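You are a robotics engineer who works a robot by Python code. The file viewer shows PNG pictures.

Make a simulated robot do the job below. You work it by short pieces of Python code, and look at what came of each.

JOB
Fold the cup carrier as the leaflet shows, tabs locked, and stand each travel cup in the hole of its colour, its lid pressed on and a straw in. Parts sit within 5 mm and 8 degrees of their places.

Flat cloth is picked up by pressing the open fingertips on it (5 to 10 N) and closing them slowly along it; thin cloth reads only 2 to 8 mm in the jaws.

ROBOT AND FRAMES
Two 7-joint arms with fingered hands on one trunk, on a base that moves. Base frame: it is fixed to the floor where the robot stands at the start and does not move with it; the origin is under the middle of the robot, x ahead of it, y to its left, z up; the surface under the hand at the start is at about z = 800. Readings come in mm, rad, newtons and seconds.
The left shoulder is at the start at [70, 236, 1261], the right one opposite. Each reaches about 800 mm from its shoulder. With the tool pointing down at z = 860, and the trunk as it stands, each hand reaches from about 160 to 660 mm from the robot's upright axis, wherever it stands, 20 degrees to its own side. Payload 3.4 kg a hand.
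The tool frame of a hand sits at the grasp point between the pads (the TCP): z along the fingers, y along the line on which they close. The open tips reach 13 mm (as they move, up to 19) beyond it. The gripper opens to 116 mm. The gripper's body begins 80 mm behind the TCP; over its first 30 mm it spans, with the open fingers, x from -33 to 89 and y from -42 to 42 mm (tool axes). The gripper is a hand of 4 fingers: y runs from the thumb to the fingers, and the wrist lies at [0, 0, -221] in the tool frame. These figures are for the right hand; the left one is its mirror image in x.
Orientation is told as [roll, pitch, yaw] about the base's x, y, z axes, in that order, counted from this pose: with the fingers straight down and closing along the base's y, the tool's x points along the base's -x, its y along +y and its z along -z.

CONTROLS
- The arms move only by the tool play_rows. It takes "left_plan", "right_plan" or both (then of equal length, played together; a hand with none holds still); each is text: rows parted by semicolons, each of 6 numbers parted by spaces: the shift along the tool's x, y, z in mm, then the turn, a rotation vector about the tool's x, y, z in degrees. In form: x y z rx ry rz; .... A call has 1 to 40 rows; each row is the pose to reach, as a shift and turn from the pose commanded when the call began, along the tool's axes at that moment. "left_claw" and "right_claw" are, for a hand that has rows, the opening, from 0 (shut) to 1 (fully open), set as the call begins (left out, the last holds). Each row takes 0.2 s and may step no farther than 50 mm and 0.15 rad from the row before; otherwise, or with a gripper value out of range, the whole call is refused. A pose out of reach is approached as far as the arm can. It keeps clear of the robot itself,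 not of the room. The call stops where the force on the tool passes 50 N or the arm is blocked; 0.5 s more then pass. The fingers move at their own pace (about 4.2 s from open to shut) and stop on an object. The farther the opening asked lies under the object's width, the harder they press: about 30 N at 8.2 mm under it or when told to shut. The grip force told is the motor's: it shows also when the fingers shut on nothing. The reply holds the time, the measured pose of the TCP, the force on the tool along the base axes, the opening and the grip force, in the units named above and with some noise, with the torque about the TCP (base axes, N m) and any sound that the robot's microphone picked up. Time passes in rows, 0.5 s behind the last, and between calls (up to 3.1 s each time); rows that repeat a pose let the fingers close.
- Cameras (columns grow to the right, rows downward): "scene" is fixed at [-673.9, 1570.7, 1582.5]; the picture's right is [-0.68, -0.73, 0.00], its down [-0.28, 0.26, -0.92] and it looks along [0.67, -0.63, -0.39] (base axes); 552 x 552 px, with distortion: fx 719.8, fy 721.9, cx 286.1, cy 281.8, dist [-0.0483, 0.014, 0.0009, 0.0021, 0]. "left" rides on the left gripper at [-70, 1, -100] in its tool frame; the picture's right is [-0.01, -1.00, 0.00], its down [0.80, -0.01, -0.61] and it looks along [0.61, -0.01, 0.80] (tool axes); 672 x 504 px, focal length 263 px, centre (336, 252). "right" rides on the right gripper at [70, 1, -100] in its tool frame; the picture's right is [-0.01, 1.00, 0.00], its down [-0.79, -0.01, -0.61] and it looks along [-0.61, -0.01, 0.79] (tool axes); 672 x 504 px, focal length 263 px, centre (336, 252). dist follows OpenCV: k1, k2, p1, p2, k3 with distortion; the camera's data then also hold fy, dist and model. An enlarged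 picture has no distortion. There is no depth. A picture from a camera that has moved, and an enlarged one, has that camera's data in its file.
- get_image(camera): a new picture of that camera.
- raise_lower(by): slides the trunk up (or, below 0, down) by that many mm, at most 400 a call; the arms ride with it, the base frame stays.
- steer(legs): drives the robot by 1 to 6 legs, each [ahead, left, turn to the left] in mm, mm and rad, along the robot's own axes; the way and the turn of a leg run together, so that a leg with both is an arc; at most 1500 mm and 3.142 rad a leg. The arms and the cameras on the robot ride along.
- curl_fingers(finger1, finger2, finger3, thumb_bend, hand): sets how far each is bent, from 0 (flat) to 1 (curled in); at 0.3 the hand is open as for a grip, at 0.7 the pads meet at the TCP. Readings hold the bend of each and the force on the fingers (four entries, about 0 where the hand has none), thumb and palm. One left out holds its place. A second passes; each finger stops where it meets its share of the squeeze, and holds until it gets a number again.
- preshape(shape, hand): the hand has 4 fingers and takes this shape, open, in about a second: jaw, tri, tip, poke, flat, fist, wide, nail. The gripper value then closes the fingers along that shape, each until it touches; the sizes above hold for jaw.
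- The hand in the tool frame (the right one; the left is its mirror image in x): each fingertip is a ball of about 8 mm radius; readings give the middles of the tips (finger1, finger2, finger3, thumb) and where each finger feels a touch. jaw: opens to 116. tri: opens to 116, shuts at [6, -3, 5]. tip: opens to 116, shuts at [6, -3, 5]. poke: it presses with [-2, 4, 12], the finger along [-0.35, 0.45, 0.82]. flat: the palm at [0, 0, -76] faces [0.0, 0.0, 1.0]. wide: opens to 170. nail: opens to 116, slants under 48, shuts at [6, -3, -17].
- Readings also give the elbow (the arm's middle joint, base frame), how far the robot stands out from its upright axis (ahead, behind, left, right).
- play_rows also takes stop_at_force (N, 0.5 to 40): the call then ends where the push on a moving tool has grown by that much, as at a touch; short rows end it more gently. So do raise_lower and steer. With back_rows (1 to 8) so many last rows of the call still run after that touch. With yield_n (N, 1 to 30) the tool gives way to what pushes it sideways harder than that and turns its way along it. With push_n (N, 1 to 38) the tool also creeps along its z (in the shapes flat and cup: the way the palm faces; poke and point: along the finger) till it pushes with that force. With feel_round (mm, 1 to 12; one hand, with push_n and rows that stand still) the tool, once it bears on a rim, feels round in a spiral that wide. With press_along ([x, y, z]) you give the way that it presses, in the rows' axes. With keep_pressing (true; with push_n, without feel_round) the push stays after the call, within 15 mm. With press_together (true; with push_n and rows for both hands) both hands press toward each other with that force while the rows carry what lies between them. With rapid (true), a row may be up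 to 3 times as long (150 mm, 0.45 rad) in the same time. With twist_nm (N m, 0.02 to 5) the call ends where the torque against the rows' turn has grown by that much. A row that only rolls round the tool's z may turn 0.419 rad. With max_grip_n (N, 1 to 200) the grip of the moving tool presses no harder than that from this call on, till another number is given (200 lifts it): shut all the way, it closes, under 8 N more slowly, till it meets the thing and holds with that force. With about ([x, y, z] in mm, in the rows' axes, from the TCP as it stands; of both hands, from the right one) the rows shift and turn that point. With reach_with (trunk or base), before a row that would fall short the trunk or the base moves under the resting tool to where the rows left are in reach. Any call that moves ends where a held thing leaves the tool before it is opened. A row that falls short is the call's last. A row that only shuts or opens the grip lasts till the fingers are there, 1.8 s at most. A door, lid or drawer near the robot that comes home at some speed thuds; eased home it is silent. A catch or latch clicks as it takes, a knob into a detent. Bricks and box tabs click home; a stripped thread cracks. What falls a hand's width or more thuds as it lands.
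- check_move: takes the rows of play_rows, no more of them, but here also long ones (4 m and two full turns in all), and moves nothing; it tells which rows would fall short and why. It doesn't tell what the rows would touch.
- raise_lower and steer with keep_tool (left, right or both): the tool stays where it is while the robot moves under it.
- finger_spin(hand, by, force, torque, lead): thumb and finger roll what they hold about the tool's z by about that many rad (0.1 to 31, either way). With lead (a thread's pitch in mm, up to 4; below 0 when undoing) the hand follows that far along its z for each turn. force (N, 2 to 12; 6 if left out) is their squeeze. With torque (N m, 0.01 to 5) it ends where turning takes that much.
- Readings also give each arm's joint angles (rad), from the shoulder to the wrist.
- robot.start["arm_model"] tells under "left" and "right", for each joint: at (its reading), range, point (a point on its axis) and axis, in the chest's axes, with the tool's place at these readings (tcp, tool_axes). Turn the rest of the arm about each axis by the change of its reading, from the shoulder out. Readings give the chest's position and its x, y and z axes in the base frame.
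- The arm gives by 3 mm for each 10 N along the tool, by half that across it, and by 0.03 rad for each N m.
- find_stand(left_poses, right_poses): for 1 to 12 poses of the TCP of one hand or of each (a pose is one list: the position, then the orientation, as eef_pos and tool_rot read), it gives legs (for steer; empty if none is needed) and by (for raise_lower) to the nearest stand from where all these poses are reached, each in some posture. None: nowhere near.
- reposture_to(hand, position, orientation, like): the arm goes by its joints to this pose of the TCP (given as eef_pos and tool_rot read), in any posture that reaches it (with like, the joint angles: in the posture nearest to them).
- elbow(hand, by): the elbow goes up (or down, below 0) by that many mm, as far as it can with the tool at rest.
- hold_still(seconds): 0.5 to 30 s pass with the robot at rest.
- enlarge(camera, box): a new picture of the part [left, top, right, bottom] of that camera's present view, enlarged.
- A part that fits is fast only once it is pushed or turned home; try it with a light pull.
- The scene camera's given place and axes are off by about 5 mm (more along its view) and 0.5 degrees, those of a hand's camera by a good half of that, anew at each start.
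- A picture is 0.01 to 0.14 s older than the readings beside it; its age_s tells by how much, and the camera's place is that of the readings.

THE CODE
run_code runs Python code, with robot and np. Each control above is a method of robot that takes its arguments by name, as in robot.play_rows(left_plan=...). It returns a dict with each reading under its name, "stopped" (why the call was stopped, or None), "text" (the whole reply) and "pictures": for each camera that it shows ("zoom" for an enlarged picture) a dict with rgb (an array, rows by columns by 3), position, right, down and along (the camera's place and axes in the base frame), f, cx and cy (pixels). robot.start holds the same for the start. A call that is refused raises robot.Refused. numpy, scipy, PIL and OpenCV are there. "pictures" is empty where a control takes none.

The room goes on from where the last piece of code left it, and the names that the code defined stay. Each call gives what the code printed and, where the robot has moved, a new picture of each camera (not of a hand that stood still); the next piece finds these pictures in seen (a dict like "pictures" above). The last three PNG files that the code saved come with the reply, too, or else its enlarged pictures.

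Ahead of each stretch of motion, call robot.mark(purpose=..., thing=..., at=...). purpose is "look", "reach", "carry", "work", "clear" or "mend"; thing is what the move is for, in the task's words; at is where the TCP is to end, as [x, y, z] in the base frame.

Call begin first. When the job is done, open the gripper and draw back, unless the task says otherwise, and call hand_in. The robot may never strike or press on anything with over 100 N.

Request:
begin()

```text
The code runs in /workdir/runs/start0.
time_s: 0.0
left_eef_pos: [389.6, 417.2, 1159.0]
left_tool_rot: [0.0, 0.001, 0.0]
left_ft_force: [-0.5, 0.2, 0.6]
left_moment: [0.0, 0.0, 0.02]
left_width: 115.6
left_finger_force: 0.1
left_shape: jaw
left_bend: [0.3, 0.3, 0.3, 0.3]
left_finger forces: [0.0, 0.1, 0.1, 0.0, 0.0, 0.1]
left_fingertips: [[-18.9, 66.2, 5.3], [19.3, 66.4, 4.8], [19.3, -66.5, 5.3], [-19.7, -65.9, 4.9]]
left_joint angles: [0.958, 1.436, -0.525, 1.901, -1.503, 2.009, -1.133]
left_elbow: [125.5, 505.2, 1252.6]
right_eef_pos: [471.3, 56.6, 1162.3]
right_tool_rot: [-0.002, 0.002, -0.001]
right_ft_force: [-0.4, -0.1, -0.6]
right_moment: [-0.01, -0.01, -0.02]
right_width: 116.0
right_finger_force: 0.0
right_shape: jaw
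right_bend: [0.3, 0.3, 0.3, 0.3]
right_finger forces: [0.1, 0.1, 0.1, 0.0, 0.1, 0.0]
right_fingertips: [[18.4, 66.1, 5.0], [-18.8, 66.1, 4.3], [-18.8, -66.6, 5.2], [19.3, -65.9, 5.6]]
right_joint angles: [1.522, -0.063, -1.073, 1.204, 1.325, -2.014, -0.372]
right_elbow: [344.8, -193.9, 1261.9]
trunk travel left (down, up): [-767.0, 173.0]
robot x, y, heading: [2.0, 1.2, 0.001]
stands out: [518.0, 263.0, 572.0, 294.0]
chest position: [2.5, 1.9, 1260.2]
chest axes: [[1.0, 0.0, -0.0026], [0.0, 1.0, -0.0018], [0.0026, 0.0018, 1.0]]
at 0 s; pictures: scene, right, left
```

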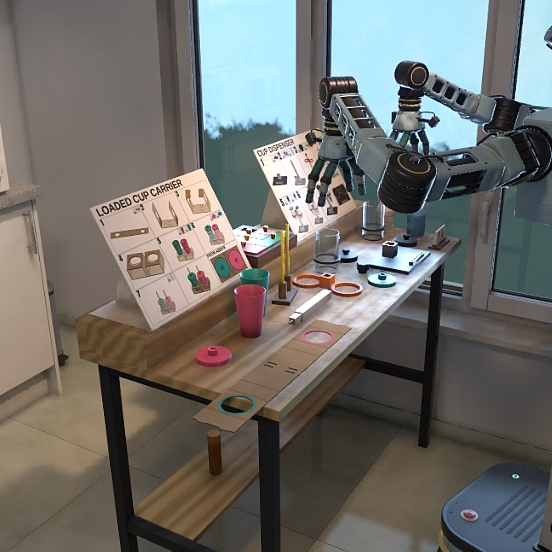

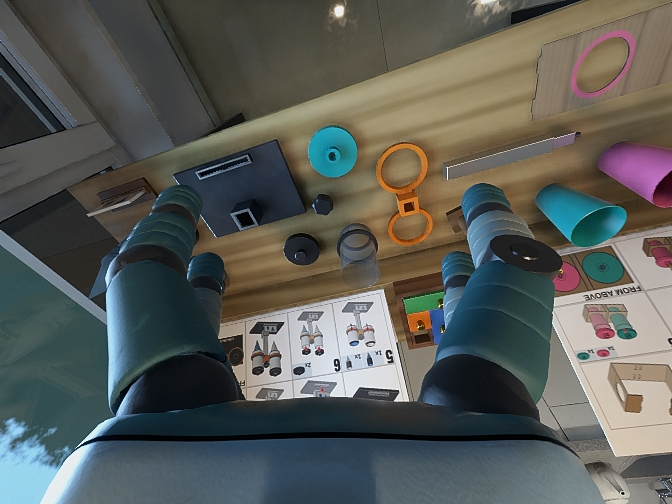

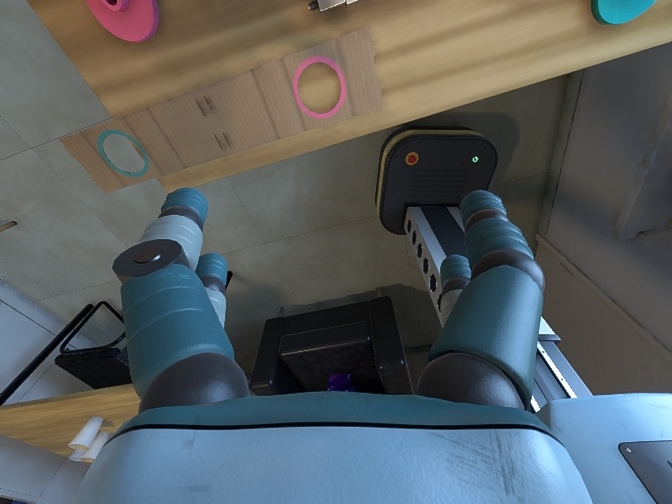

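```python
from PIL import Image
import cv2, json
print(robot.start.keys())
print(robot.start['arm_model'])
def zoom(cam, box, name):
    r = robot.enlarge(camera=cam, box=box)
    p = r['pictures']['zoom']
    Image.fromarray(p['rgb']).save(name)
    return p
p=zoom('scene',[85,160,265,340],'z1.png'); print(p['rgb'].shape, {k:v for k,v in p.items() if k!='rgb'})
```

```text
dict_keys(['stopped', 'text', 'time_s', 'left_eef_pos', 'left_tool_rot', 'left_ft_force', 'left_moment', 'left_width', 'left_finger_force', 'left_shape', 'left_bend', 'left_finger forces', 'left_fingertips', 'left_joint angles', 'left_elbow', 'right_eef_pos', 'right_tool_rot', 'right_ft_force', 'right_moment', 'right_width', 'right_finger_force', 'right_shape', 'right_bend', 'right_finger forces', 'right_fingertips', 'right_joint angles', 'right_elbow', 'trunk travel left (down, up)', 'robot x, y, heading', 'stands out', 'chest position', 'chest axes', 'pictures', 'arm_model'])
{'left': {'at': [0.95871, 1.43588, -0.52552, 1.90101, -1.5022, 2.00818, -1.1322], 'range': [[-1.15192, 2.96706], [-0.40143, 2.56563], [-2.56563, 2.56563], [0.03491, 2.51327], [-2.86234, 2.86234], [-2.00713, 2.00713], [-3.00197, 3.00197]], 'point': [[66.7, 166.9, 0.6], [66.7, 233.8, 0.7], [75.8, 315.1, -5.5], [122.8, 502.9, -7.7], [213.6, 491.6, 35.6], [382.5, 412.0, 123.5], [382.7, 412.2, 68.5]], 'axis': [[0.0, -1.0, -0.0018], [0.5725, -0.0015, 0.8199], [-0.1102, -0.9911, 0.0752], [0.4156, -0.1147, -0.9023], [-0.8183, 0.3859, -0.426], [0.4246, 0.9054, 0.0045], [-0.0043, -0.003, 1.0]], 'slides': [False, False, False, False, False, False, False], 'tcp': [383.5, 412.7, -97.9], 'tool_axes': [[-1.0, 0.0, -0.0043], [0.0, 1.0, 0.003], [0.0043, 0.003, -1.0]]}, 'right': {'at': [1.52105, -0.0637, -1.07373, 1.20358, 1.3254, -2.01324, -0.37176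], 'range': [[-1.15192, 2.96706], [-0.40143, 2.56563], [-2.56563, 2.56563], [0.03491, 2.51327], [-2.86234, 2.86234], [-2.00713, 2.00713], [-3.00197, 3.00197]], 'point': [[66.7, -171.5, 0.0], [66.7, -238.4, -0.2], [148.5, -233.2, -4.0], [338.4, -195.8, 0.8], [397.2, -121.5, 36.5], [464.6, 52.0, 125.6], [464.8, 52.2, 70.6]], 'axis': [[0.0, -1.0, -0.0018], [-0.047, 0.0018, -0.9989], [0.9969, 0.0637, -0.0468], [0.0717, -0.4774, 0.8757], [0.3267, 0.8408, 0.4317], [0.9316, -0.3635, 0.003], [0.0042, 0.0025, -1.0]], 'slides': [False, False, False, False, False, False, False], 'tcp': [465.5, 52.6, -95.8], 'tool_axes': [[-1.0, 0.0002, -0.0042], [0.0002, 1.0, 0.0025], [0.0042, 0.0025, -1.0]]}}
(552, 552, 3) {'position': array([-673.9, 1570.7, 1582.5]), 'right': array([-0.6829, -0.7305,  0.    ]), 'down': array([-0.2828,  0.2644, -0.922 ]), 'along': array([ 0.6735, -0.6297, -0.3872]), 'f': 2190.0, 'cx': 616.2, 'cy': 373.4, 'age_s': 0.068}
at 0 s; pictures: z1.png
```

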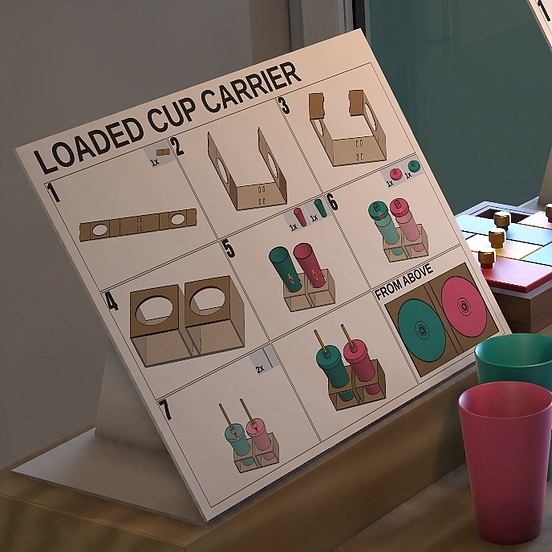

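```python
def up(name,s=2):
    im=Image.open(name); im=im.resize((im.width*s,im.height*s),Image.LANCZOS); im.save(name)
zoom('scene',[135,175,220,260],'z1.png');up('z1.png')
zoom('scene',[100,205,185,290],'z2.png');up('z2.png')
zoom('scene',[160,215,250,305],'z3.png');up('z3.png')
```

```text
at 0 s; pictures: z1.png, z2.png, z3.png
```

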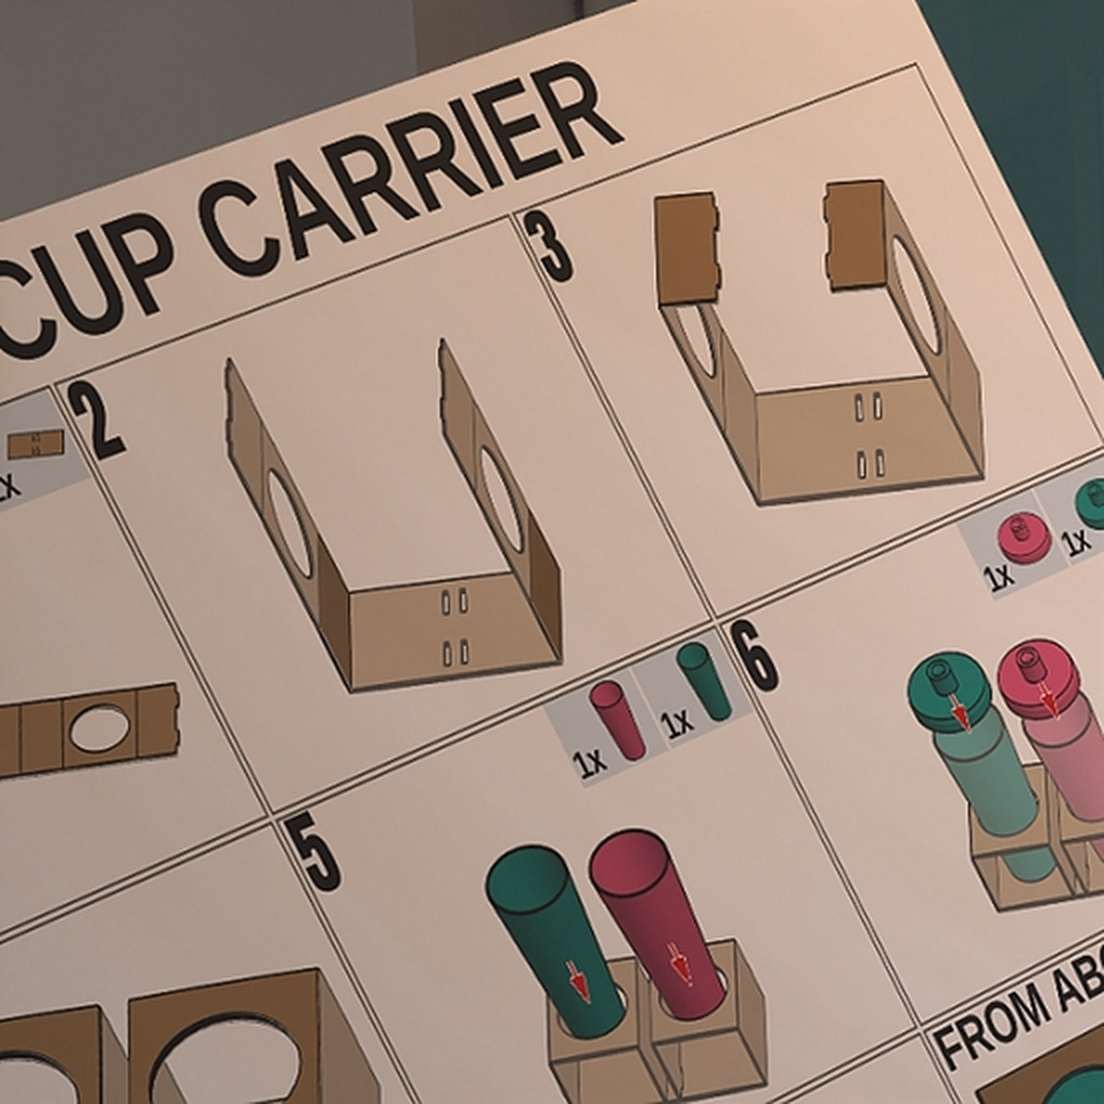

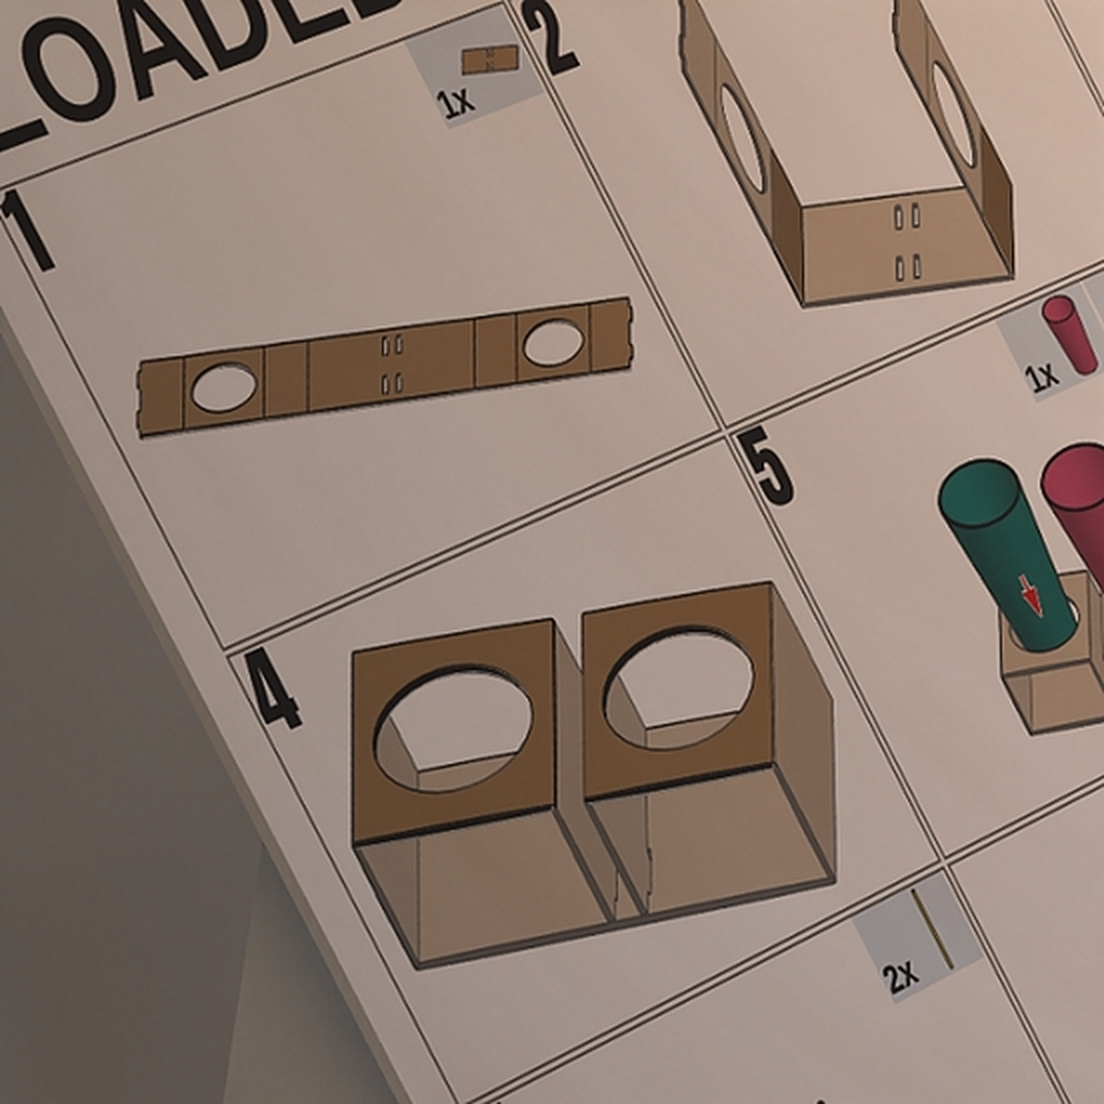

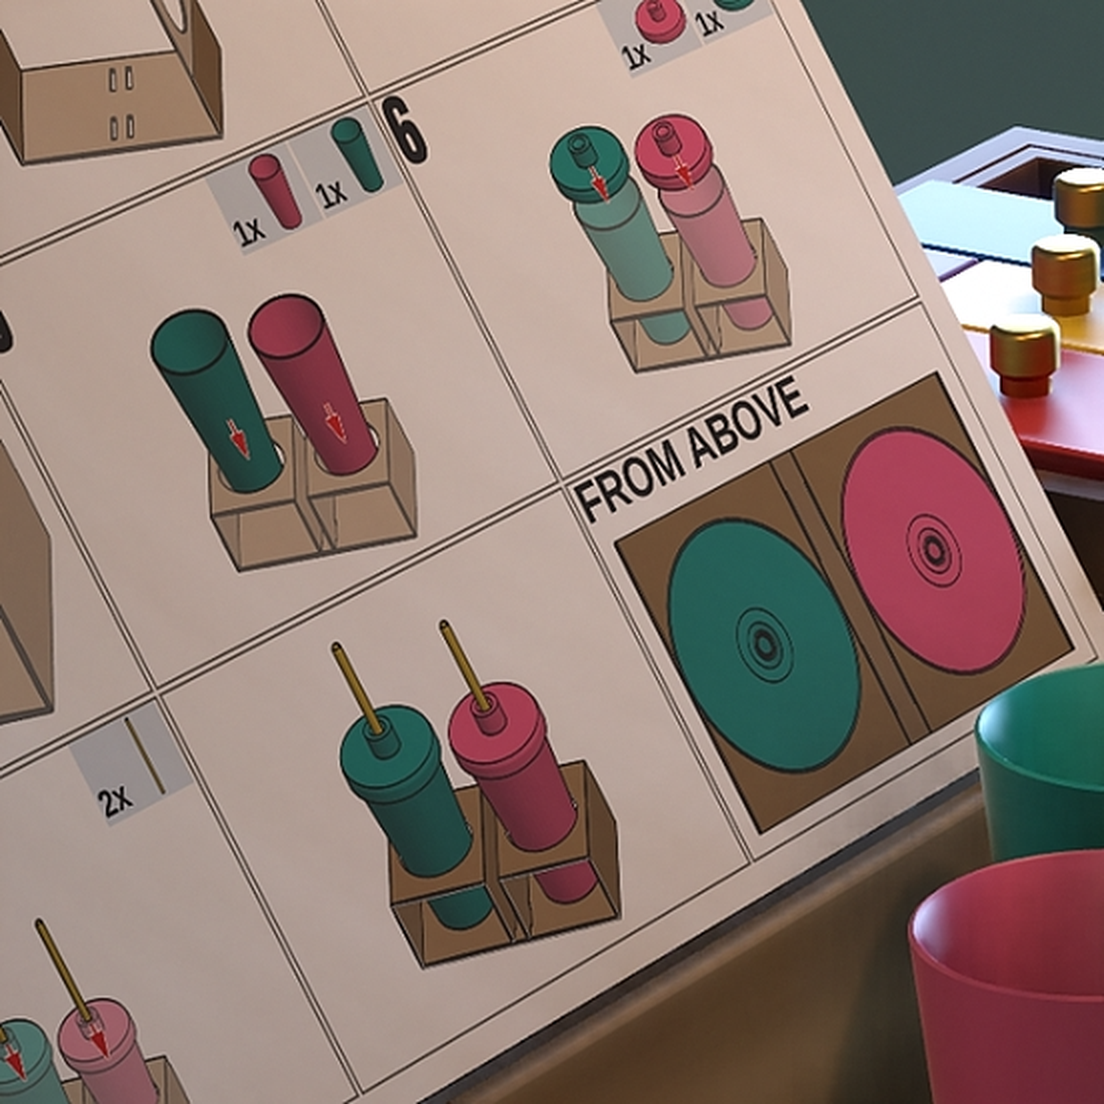

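```python
zoom('scene',[185,285,365,465],'z1.png');up('z1.png')
zoom('left',[50,10,400,220],'z2.png');up('z2.png')
zoom('left',[150,70,280,170],'z3.png');up('z3.png')
```

```text
at 0 s; pictures: z1.png, z2.png, z3.png
```

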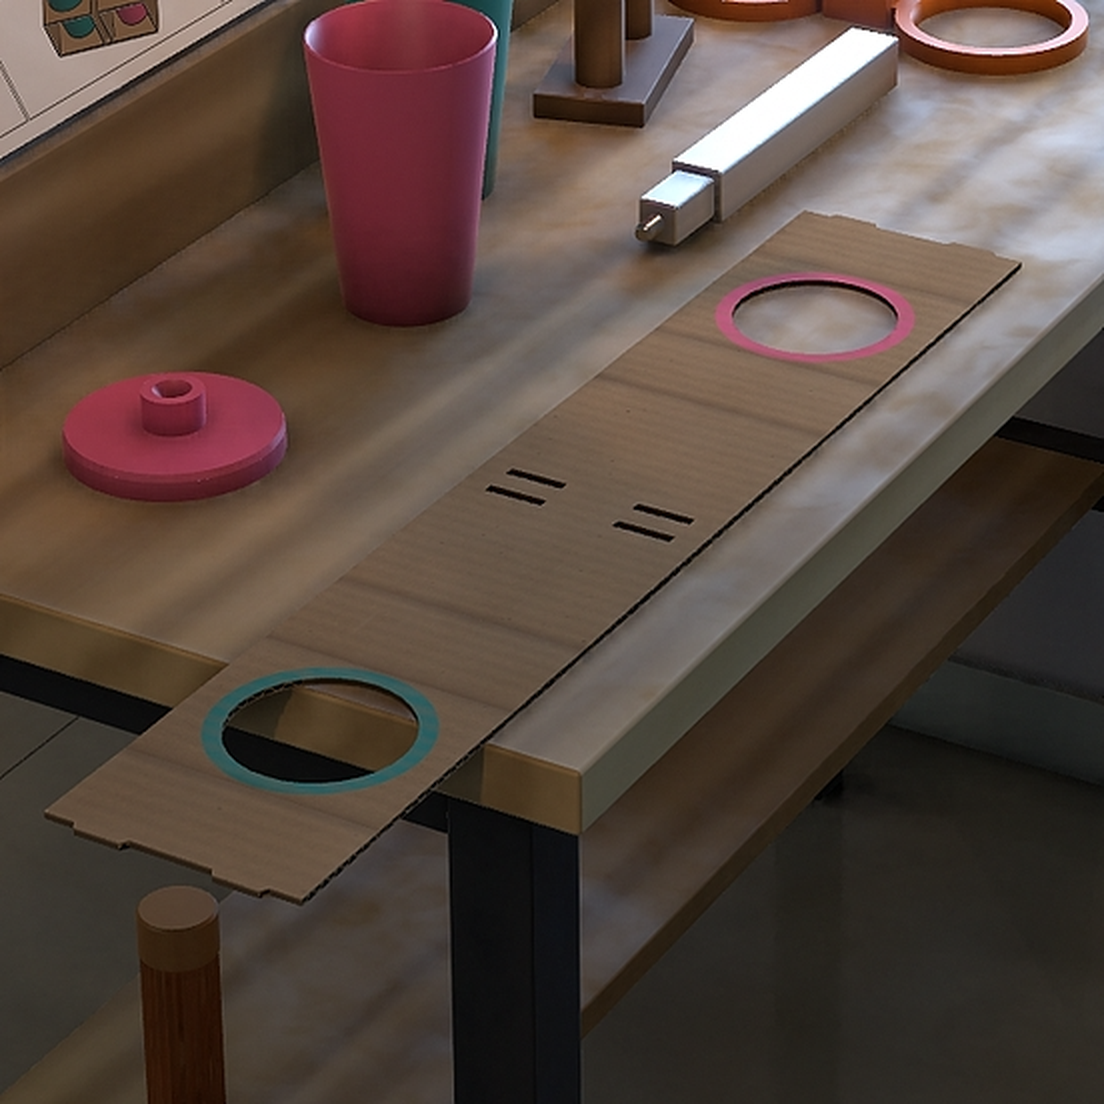

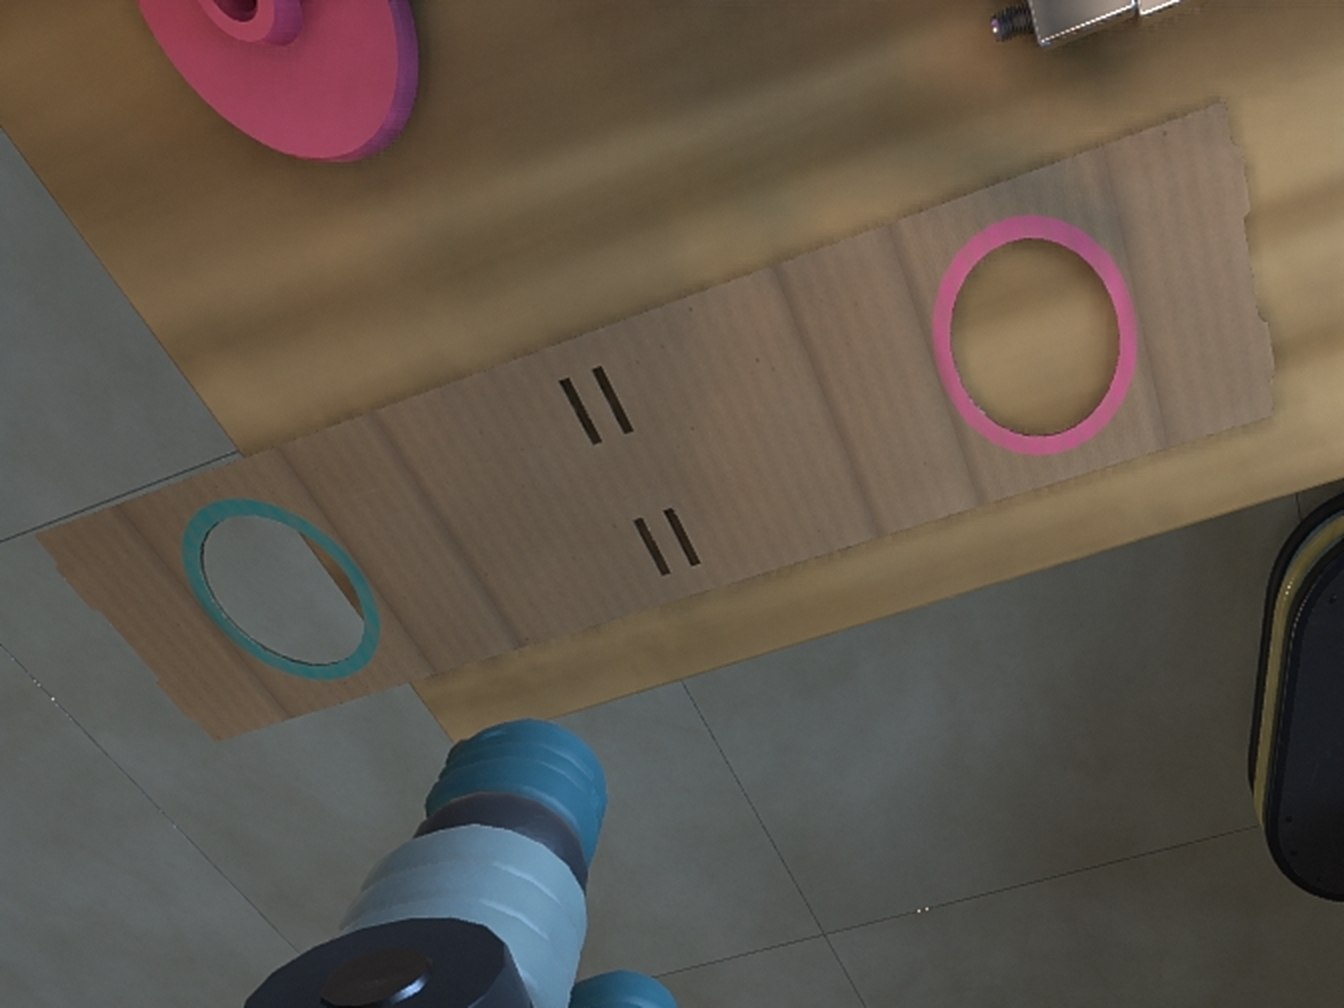

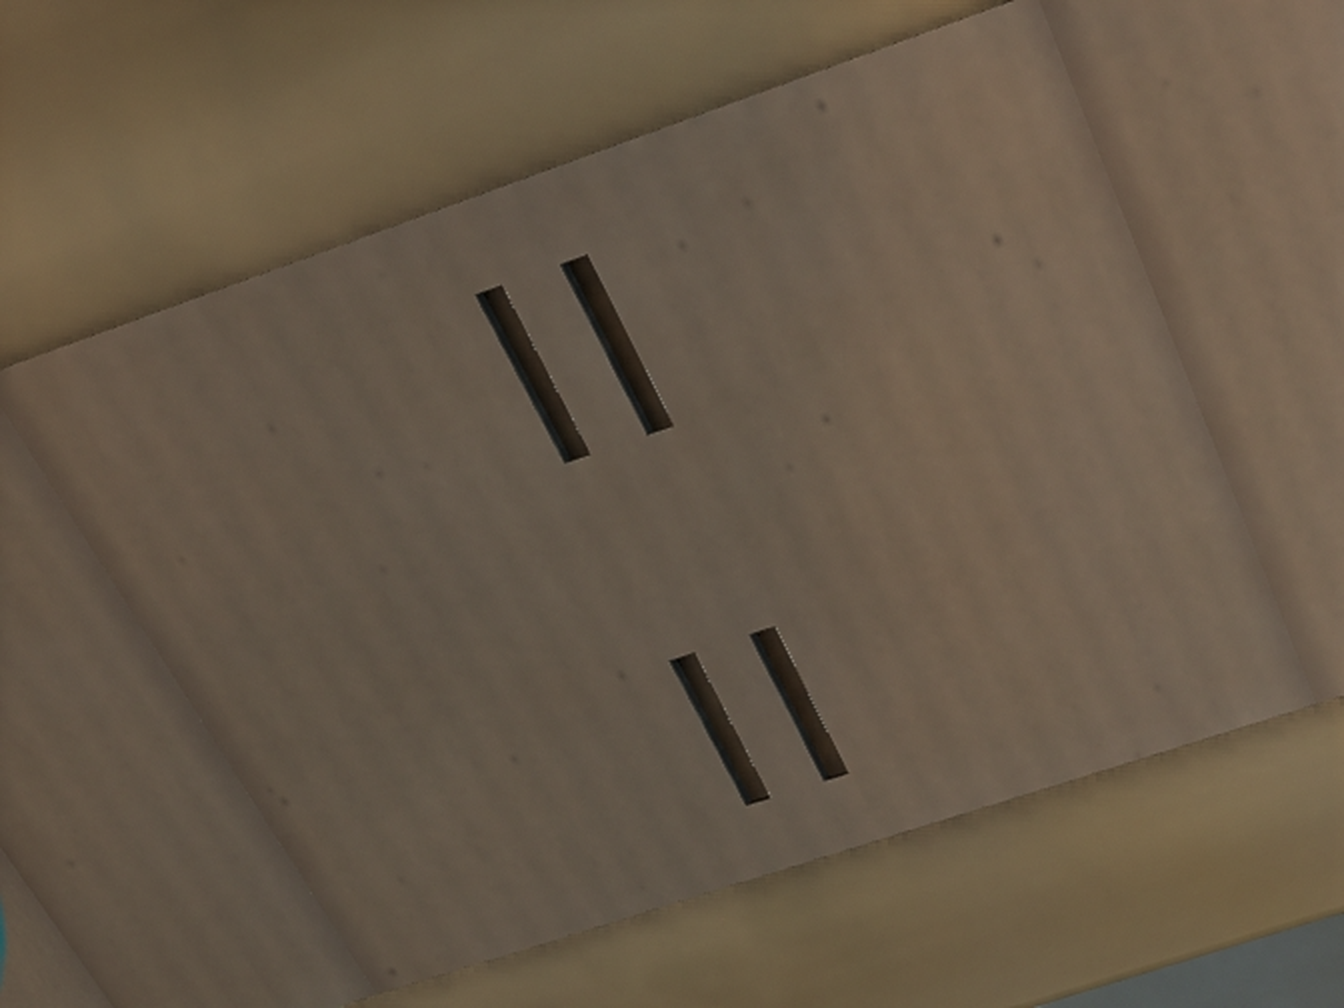

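```python
S0=robot.start
for k,v in S0['pictures'].items(): print(k,{a:b for a,b in v.items() if a!='rgb'})
Z={}
def zz(key,cam,box,s=2):
    p=zoom(cam,box,key+'.png'); up(key+'.png',s); p['s']=s; Z[key]=p; return p
zz('sA','scene',[185,285,365,465]); zz('lA','left',[50,10,400,220]); zz('lB','left',[150,70,280,170])
zz('sB','scene',[220,210,350,340]); zz('rA','right',[420,0,672,260]); zz('sC','scene',[320,200,470,350])
for k in Z: print(k,{a:b for a,b in Z[k].items() if a!='rgb'})
```

```text
scene {'position': array([-673.9, 1570.7, 1582.5]), 'right': array([-0.6829, -0.7305,  0.    ]), 'down': array([-0.2828,  0.2644, -0.922 ]), 'along': array([ 0.6735, -0.6297, -0.3872]), 'f': 719.8, 'cx': 286.1, 'cy': 281.8, 'fy': 721.9, 'dist': array([-0.0483,  0.014 ,  0.0009,  0.0021,  0.    ]), 'model': 'radial', 'age_s': 0.068}
right {'position': array([ 402.9,   56.2, 1260. ]), 'right': array([ 8.8e-03,  1.0e+00, -1.0e-04]), 'down': array([ 0.7944, -0.0068,  0.6075]), 'along': array([ 0.6074, -0.0055, -0.7944]), 'f': 263.3, 'cx': 336.0, 'cy': 252.0, 'age_s': 0.045}
left {'position': array([ 460.7,  417.7, 1257.8]), 'right': array([ 0.0101, -1.    ,  0.0015]), 'down': array([-0.7941, -0.0071,  0.6077]), 'along': array([-0.6077, -0.0074, -0.7941]), 'f': 263.3, 'cx': 336.0, 'cy': 252.0, 'age_s': 0.048}
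sA {'position': array([-673.9, 1570.7, 1582.5]), 'right': array([-0.6829, -0.7305,  0.    ]), 'down': array([-0.2828,  0.2644, -0.922 ]), 'along': array([ 0.6735, -0.6297, -0.3872]), 'f': 2199.3, 'cx': 310.6, 'cy': -9.1, 'age_s': 0.068, 's': 2}
lA {'position': array([ 460.7,  417.7, 1257.8]), 'right': array([ 0.0101, -1.    ,  0.0015]), 'down': array([-0.7941, -0.0071,  0.6077]), 'along': array([-0.6077, -0.0074, -0.7941]), 'f': 505.6, 'cx': 549.1, 'cy': 483.8, 'age_s': 0.048, 's': 2}
lB {'position': array([ 460.7,  417.7, 1257.8]), 'right': array([ 0.0101, -1.    ,  0.0015]), 'down': array([-0.7941, -0.0071,  0.6077]), 'along': array([-0.6077, -0.0074, -0.7941]), 'f': 1327.1, 'cx': 945.8, 'cy': 917.3, 'age_s': 0.048, 's': 2}
sB {'position': array([-673.9, 1570.7, 1582.5]), 'right': array([-0.6829, -0.7305,  0.    ]), 'down': array([-0.2828,  0.2644, -0.922 ]), 'along': array([ 0.6735, -0.6297, -0.3872]), 'f': 3054.5, 'cx': 280.8, 'cy': 304.9, 'age_s': 0.068, 's': 2}
rA {'position': array([ 402.9,   56.2, 1260. ]), 'right': array([ 8.8e-03,  1.0e+00, -1.0e-04]), 'down': array([ 0.7944, -0.0068,  0.6075]), 'along': array([ 0.6074, -0.0055, -0.7944]), 'f': 510.4, 'cx': 20.7, 'cy': 488.5, 'age_s': 0.045, 's': 2}
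sC {'position': array([-673.9, 1570.7, 1582.5]), 'right': array([-0.6829, -0.7305,  0.    ]), 'down': array([-0.2828,  0.2644, -0.922 ]), 'along': array([ 0.6735, -0.6297, -0.3872]), 'f': 2640.7, 'cx': -124.3, 'cy': 301.1, 'age_s': 0.068, 's': 2}
at 0 s; pictures: sB.png, rA.png, sC.png
```

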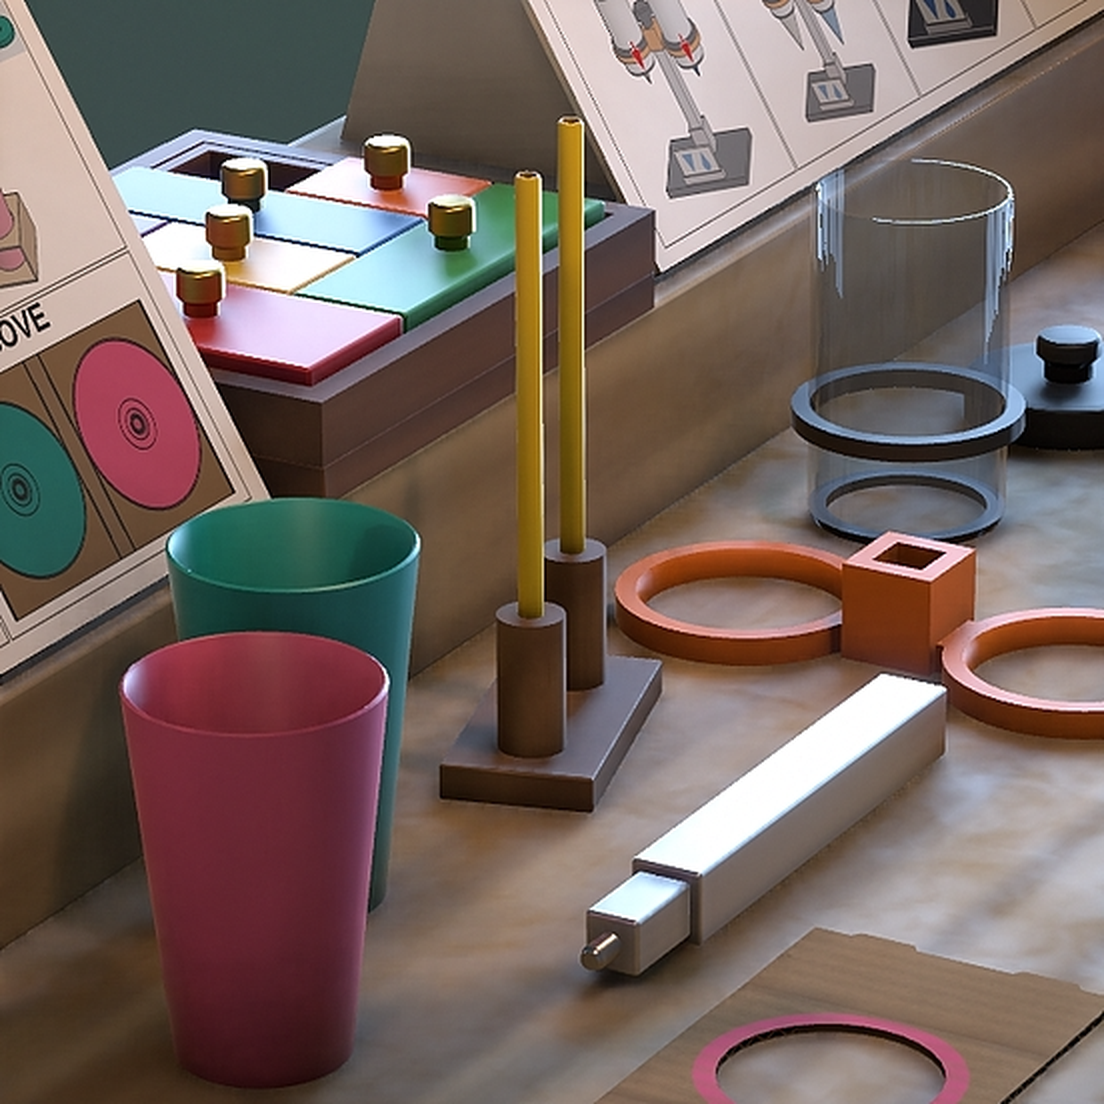

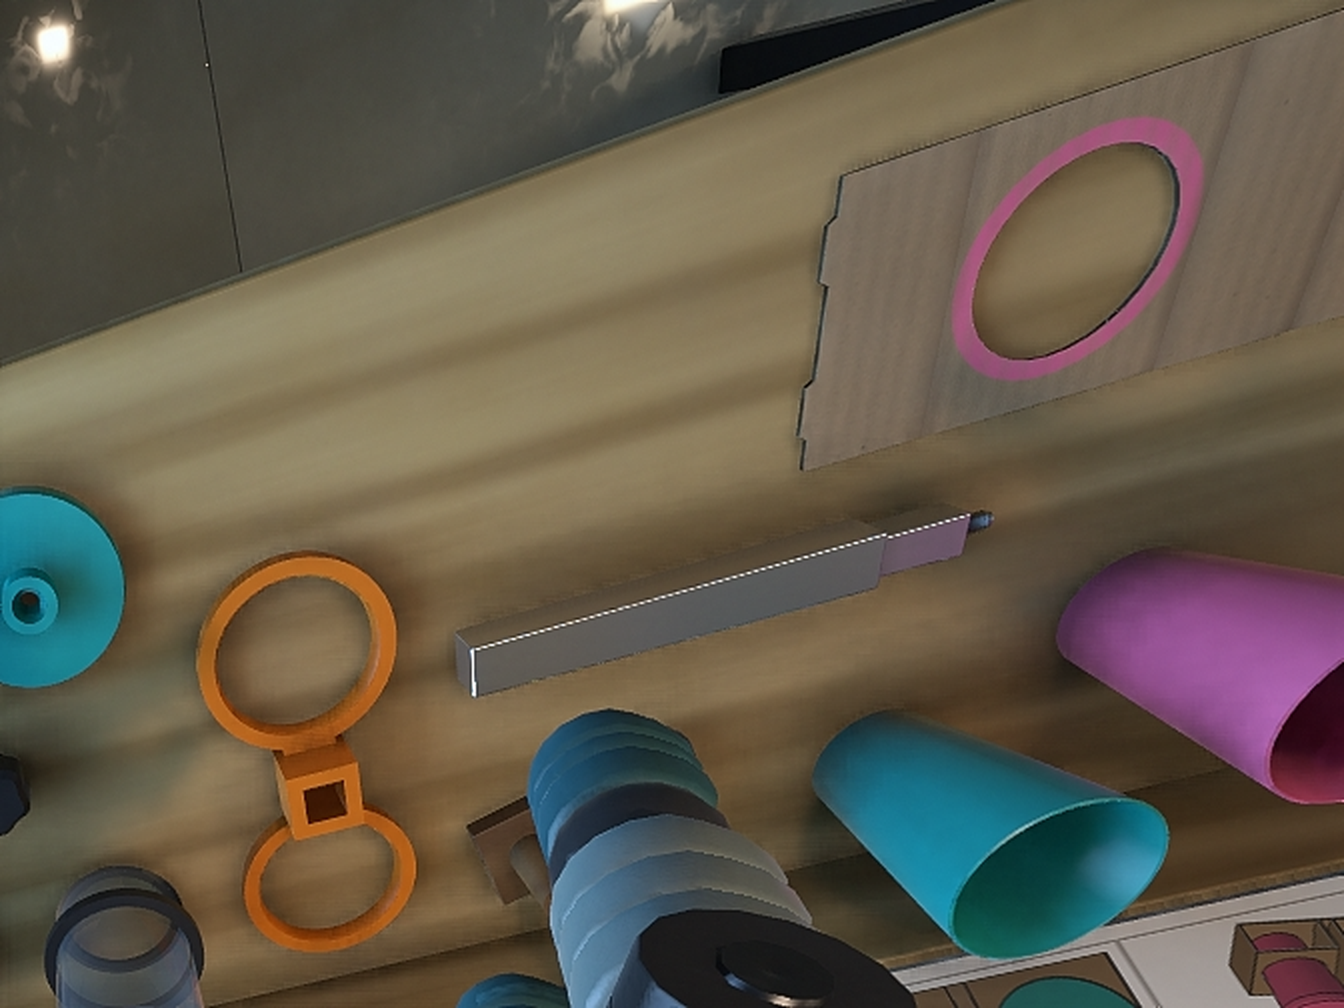

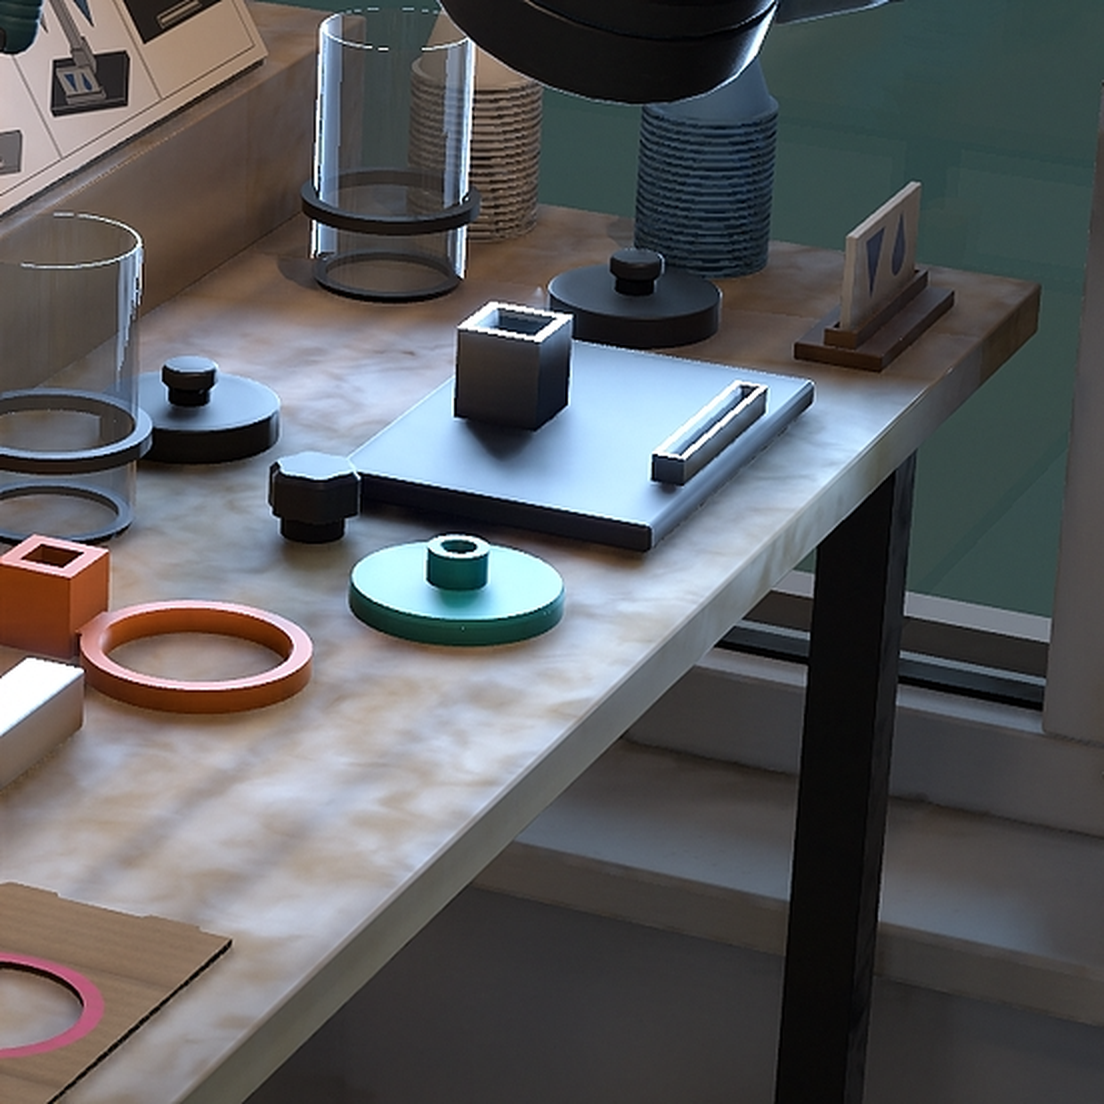

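```python
np.set_printoptions(precision=1,suppress=True,linewidth=160)
def ray(p,uv):
    if isinstance(p,str): p=Z[p]
    s=p.get('s',1)
    d=p['along']+p['right']*(uv[0]/s-p['cx'])/p['f']+p['down']*(uv[1]/s-p['cy'])/p['f']
    return np.array(p['position'],float), d/np.linalg.norm(d)
def onz(p,uv,z):
    o,d=ray(p,uv); return o+d*(z-o[2])/d[2]
def tri(*obs):
    A=np.zeros((3,3));b=np.zeros(3);R=[]
    for p,uv in obs:
        o,d=ray(p,uv);M=np.eye(3)-np.outer(d,d);A+=M;b+=M@o;R.append((o,M))
    x=np.linalg.solve(A,b)
    return x,np.array([np.linalg.norm(M@(x-o)) for o,M in R])
def proj(p,X):
    if isinstance(p,str): p=Z[p]
    s=p.get('s',1);v=np.array(X,float)-p['position']
    zc=v@p['along']
    return np.stack([(v@p['right']/zc*p['f']+p['cx'])*s,(v@p['down']/zc*p['f']+p['cy'])*s],-1)
C={'tealfar':[('sA',(45,812)),('lA',(37,535))],
'tealnear':[('sA',(303,899)),('lA',(221,741))],
'pinkfar':[('sA',(806,210)),('lA',(1223,99)),('rA',(804,470))],
'pinknear':[('sA',(1021,262)),('lA',(1271,416)),('rA',(843,176))],
'slot1':[('sA',(489,488)),('lA',(565,379))],
'slot2':[('sA',(510,471)),('lA',(598,368))],
'slot3':[('sA',(671,540)),('lA',(666,574))],
'slot4':[('sA',(691,522)),('lA',(696,565))],
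'tablecorner':[('sA',(228,664)),('lA',(241,455))],
'screw':[('sA',(642,236)),('lA',(996,26)),('rA',(991,519))],
'teallid':[('sC',(457,545)),('rA',(29,605))],
}
for k,v in C.items():
    print(k,*tri(*v),[onz(p,uv,803) for p,uv in v])
print(tri(*C['pinkfar'][1:]),tri(*C['pinknear'][1:]))
```

```text
tealfar [335.3 883.7 785.7] [1.4 1.4] [array([311.7, 898.3, 803. ]), array([340.7, 867.9, 803. ])]
tealnear [238.6 853.8 786.2] [0.1 0.1] [array([219.2, 868.9, 803. ]), array([246.6, 838.4, 803. ])]
pinkfar [492.  375.9 782.1] [3.8 5.1 7.3] [array([455.2, 412. , 803. ]), array([486.8, 374.6, 803. ]), array([494.4, 366.8, 803. ])]
pinknear [393.6 347.8 783.2] [3.  6.7 6.4] [array([363.4, 383.4, 803. ]), array([390.9, 347.2, 803. ]), array([399.7, 338.5, 803. ])]
slot1 [398.4 634.6 782.7] [0.2 0.2] [array([371.3, 658.4, 803. ]), array([401. , 625.2, 803. ])]
slot2 [402.6 620.2 782.6] [0.4 0.4] [array([375.5, 644.6, 803. ]), array([404.9, 611.2, 803. ])]
slot3 [322.5 612.8 784.1] [1.3 1.3] [array([299.9, 636.3, 803. ]), array([327.1, 604.1, 803. ])]
slot4 [326.7 598.4 784.1] [1.5 1.5] [array([304.2, 622.4, 803. ]), array([331. , 590.2, 803. ])]
tablecorner [368.5 781.  782.5] [0.2 0.2] [array([341.6, 801.2, 803. ]), array([372.6, 765.5, 803. ])]
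screw [509.1 455.7 791.7] [5.  5.1 8.7] [array([483.3, 477.3, 803. ]), array([504.4, 451.2, 803. ]), array([513.9, 453.6, 803. ])]
teallid [547.2  48.8 796.2] [0.9 0.9] [array([535.7,  61.9, 803. ]), array([545.9,  49.4, 803. ])]
(array([491.7, 373. , 794.7]), array([4.4, 4.4])) (array([394.6, 345. , 794.5]), array([5.1, 5.1]))
at 0 s; pictures: none, as the robot has not moved
```

```python
zz('sH','scene',[290,55,450,215]); zz('sH2','scene',[295,125,385,215]); zz('lF','left',[0,100,672,504])
```

```text
at 0 s; pictures: sH.png, sH2.png, lF.png
```

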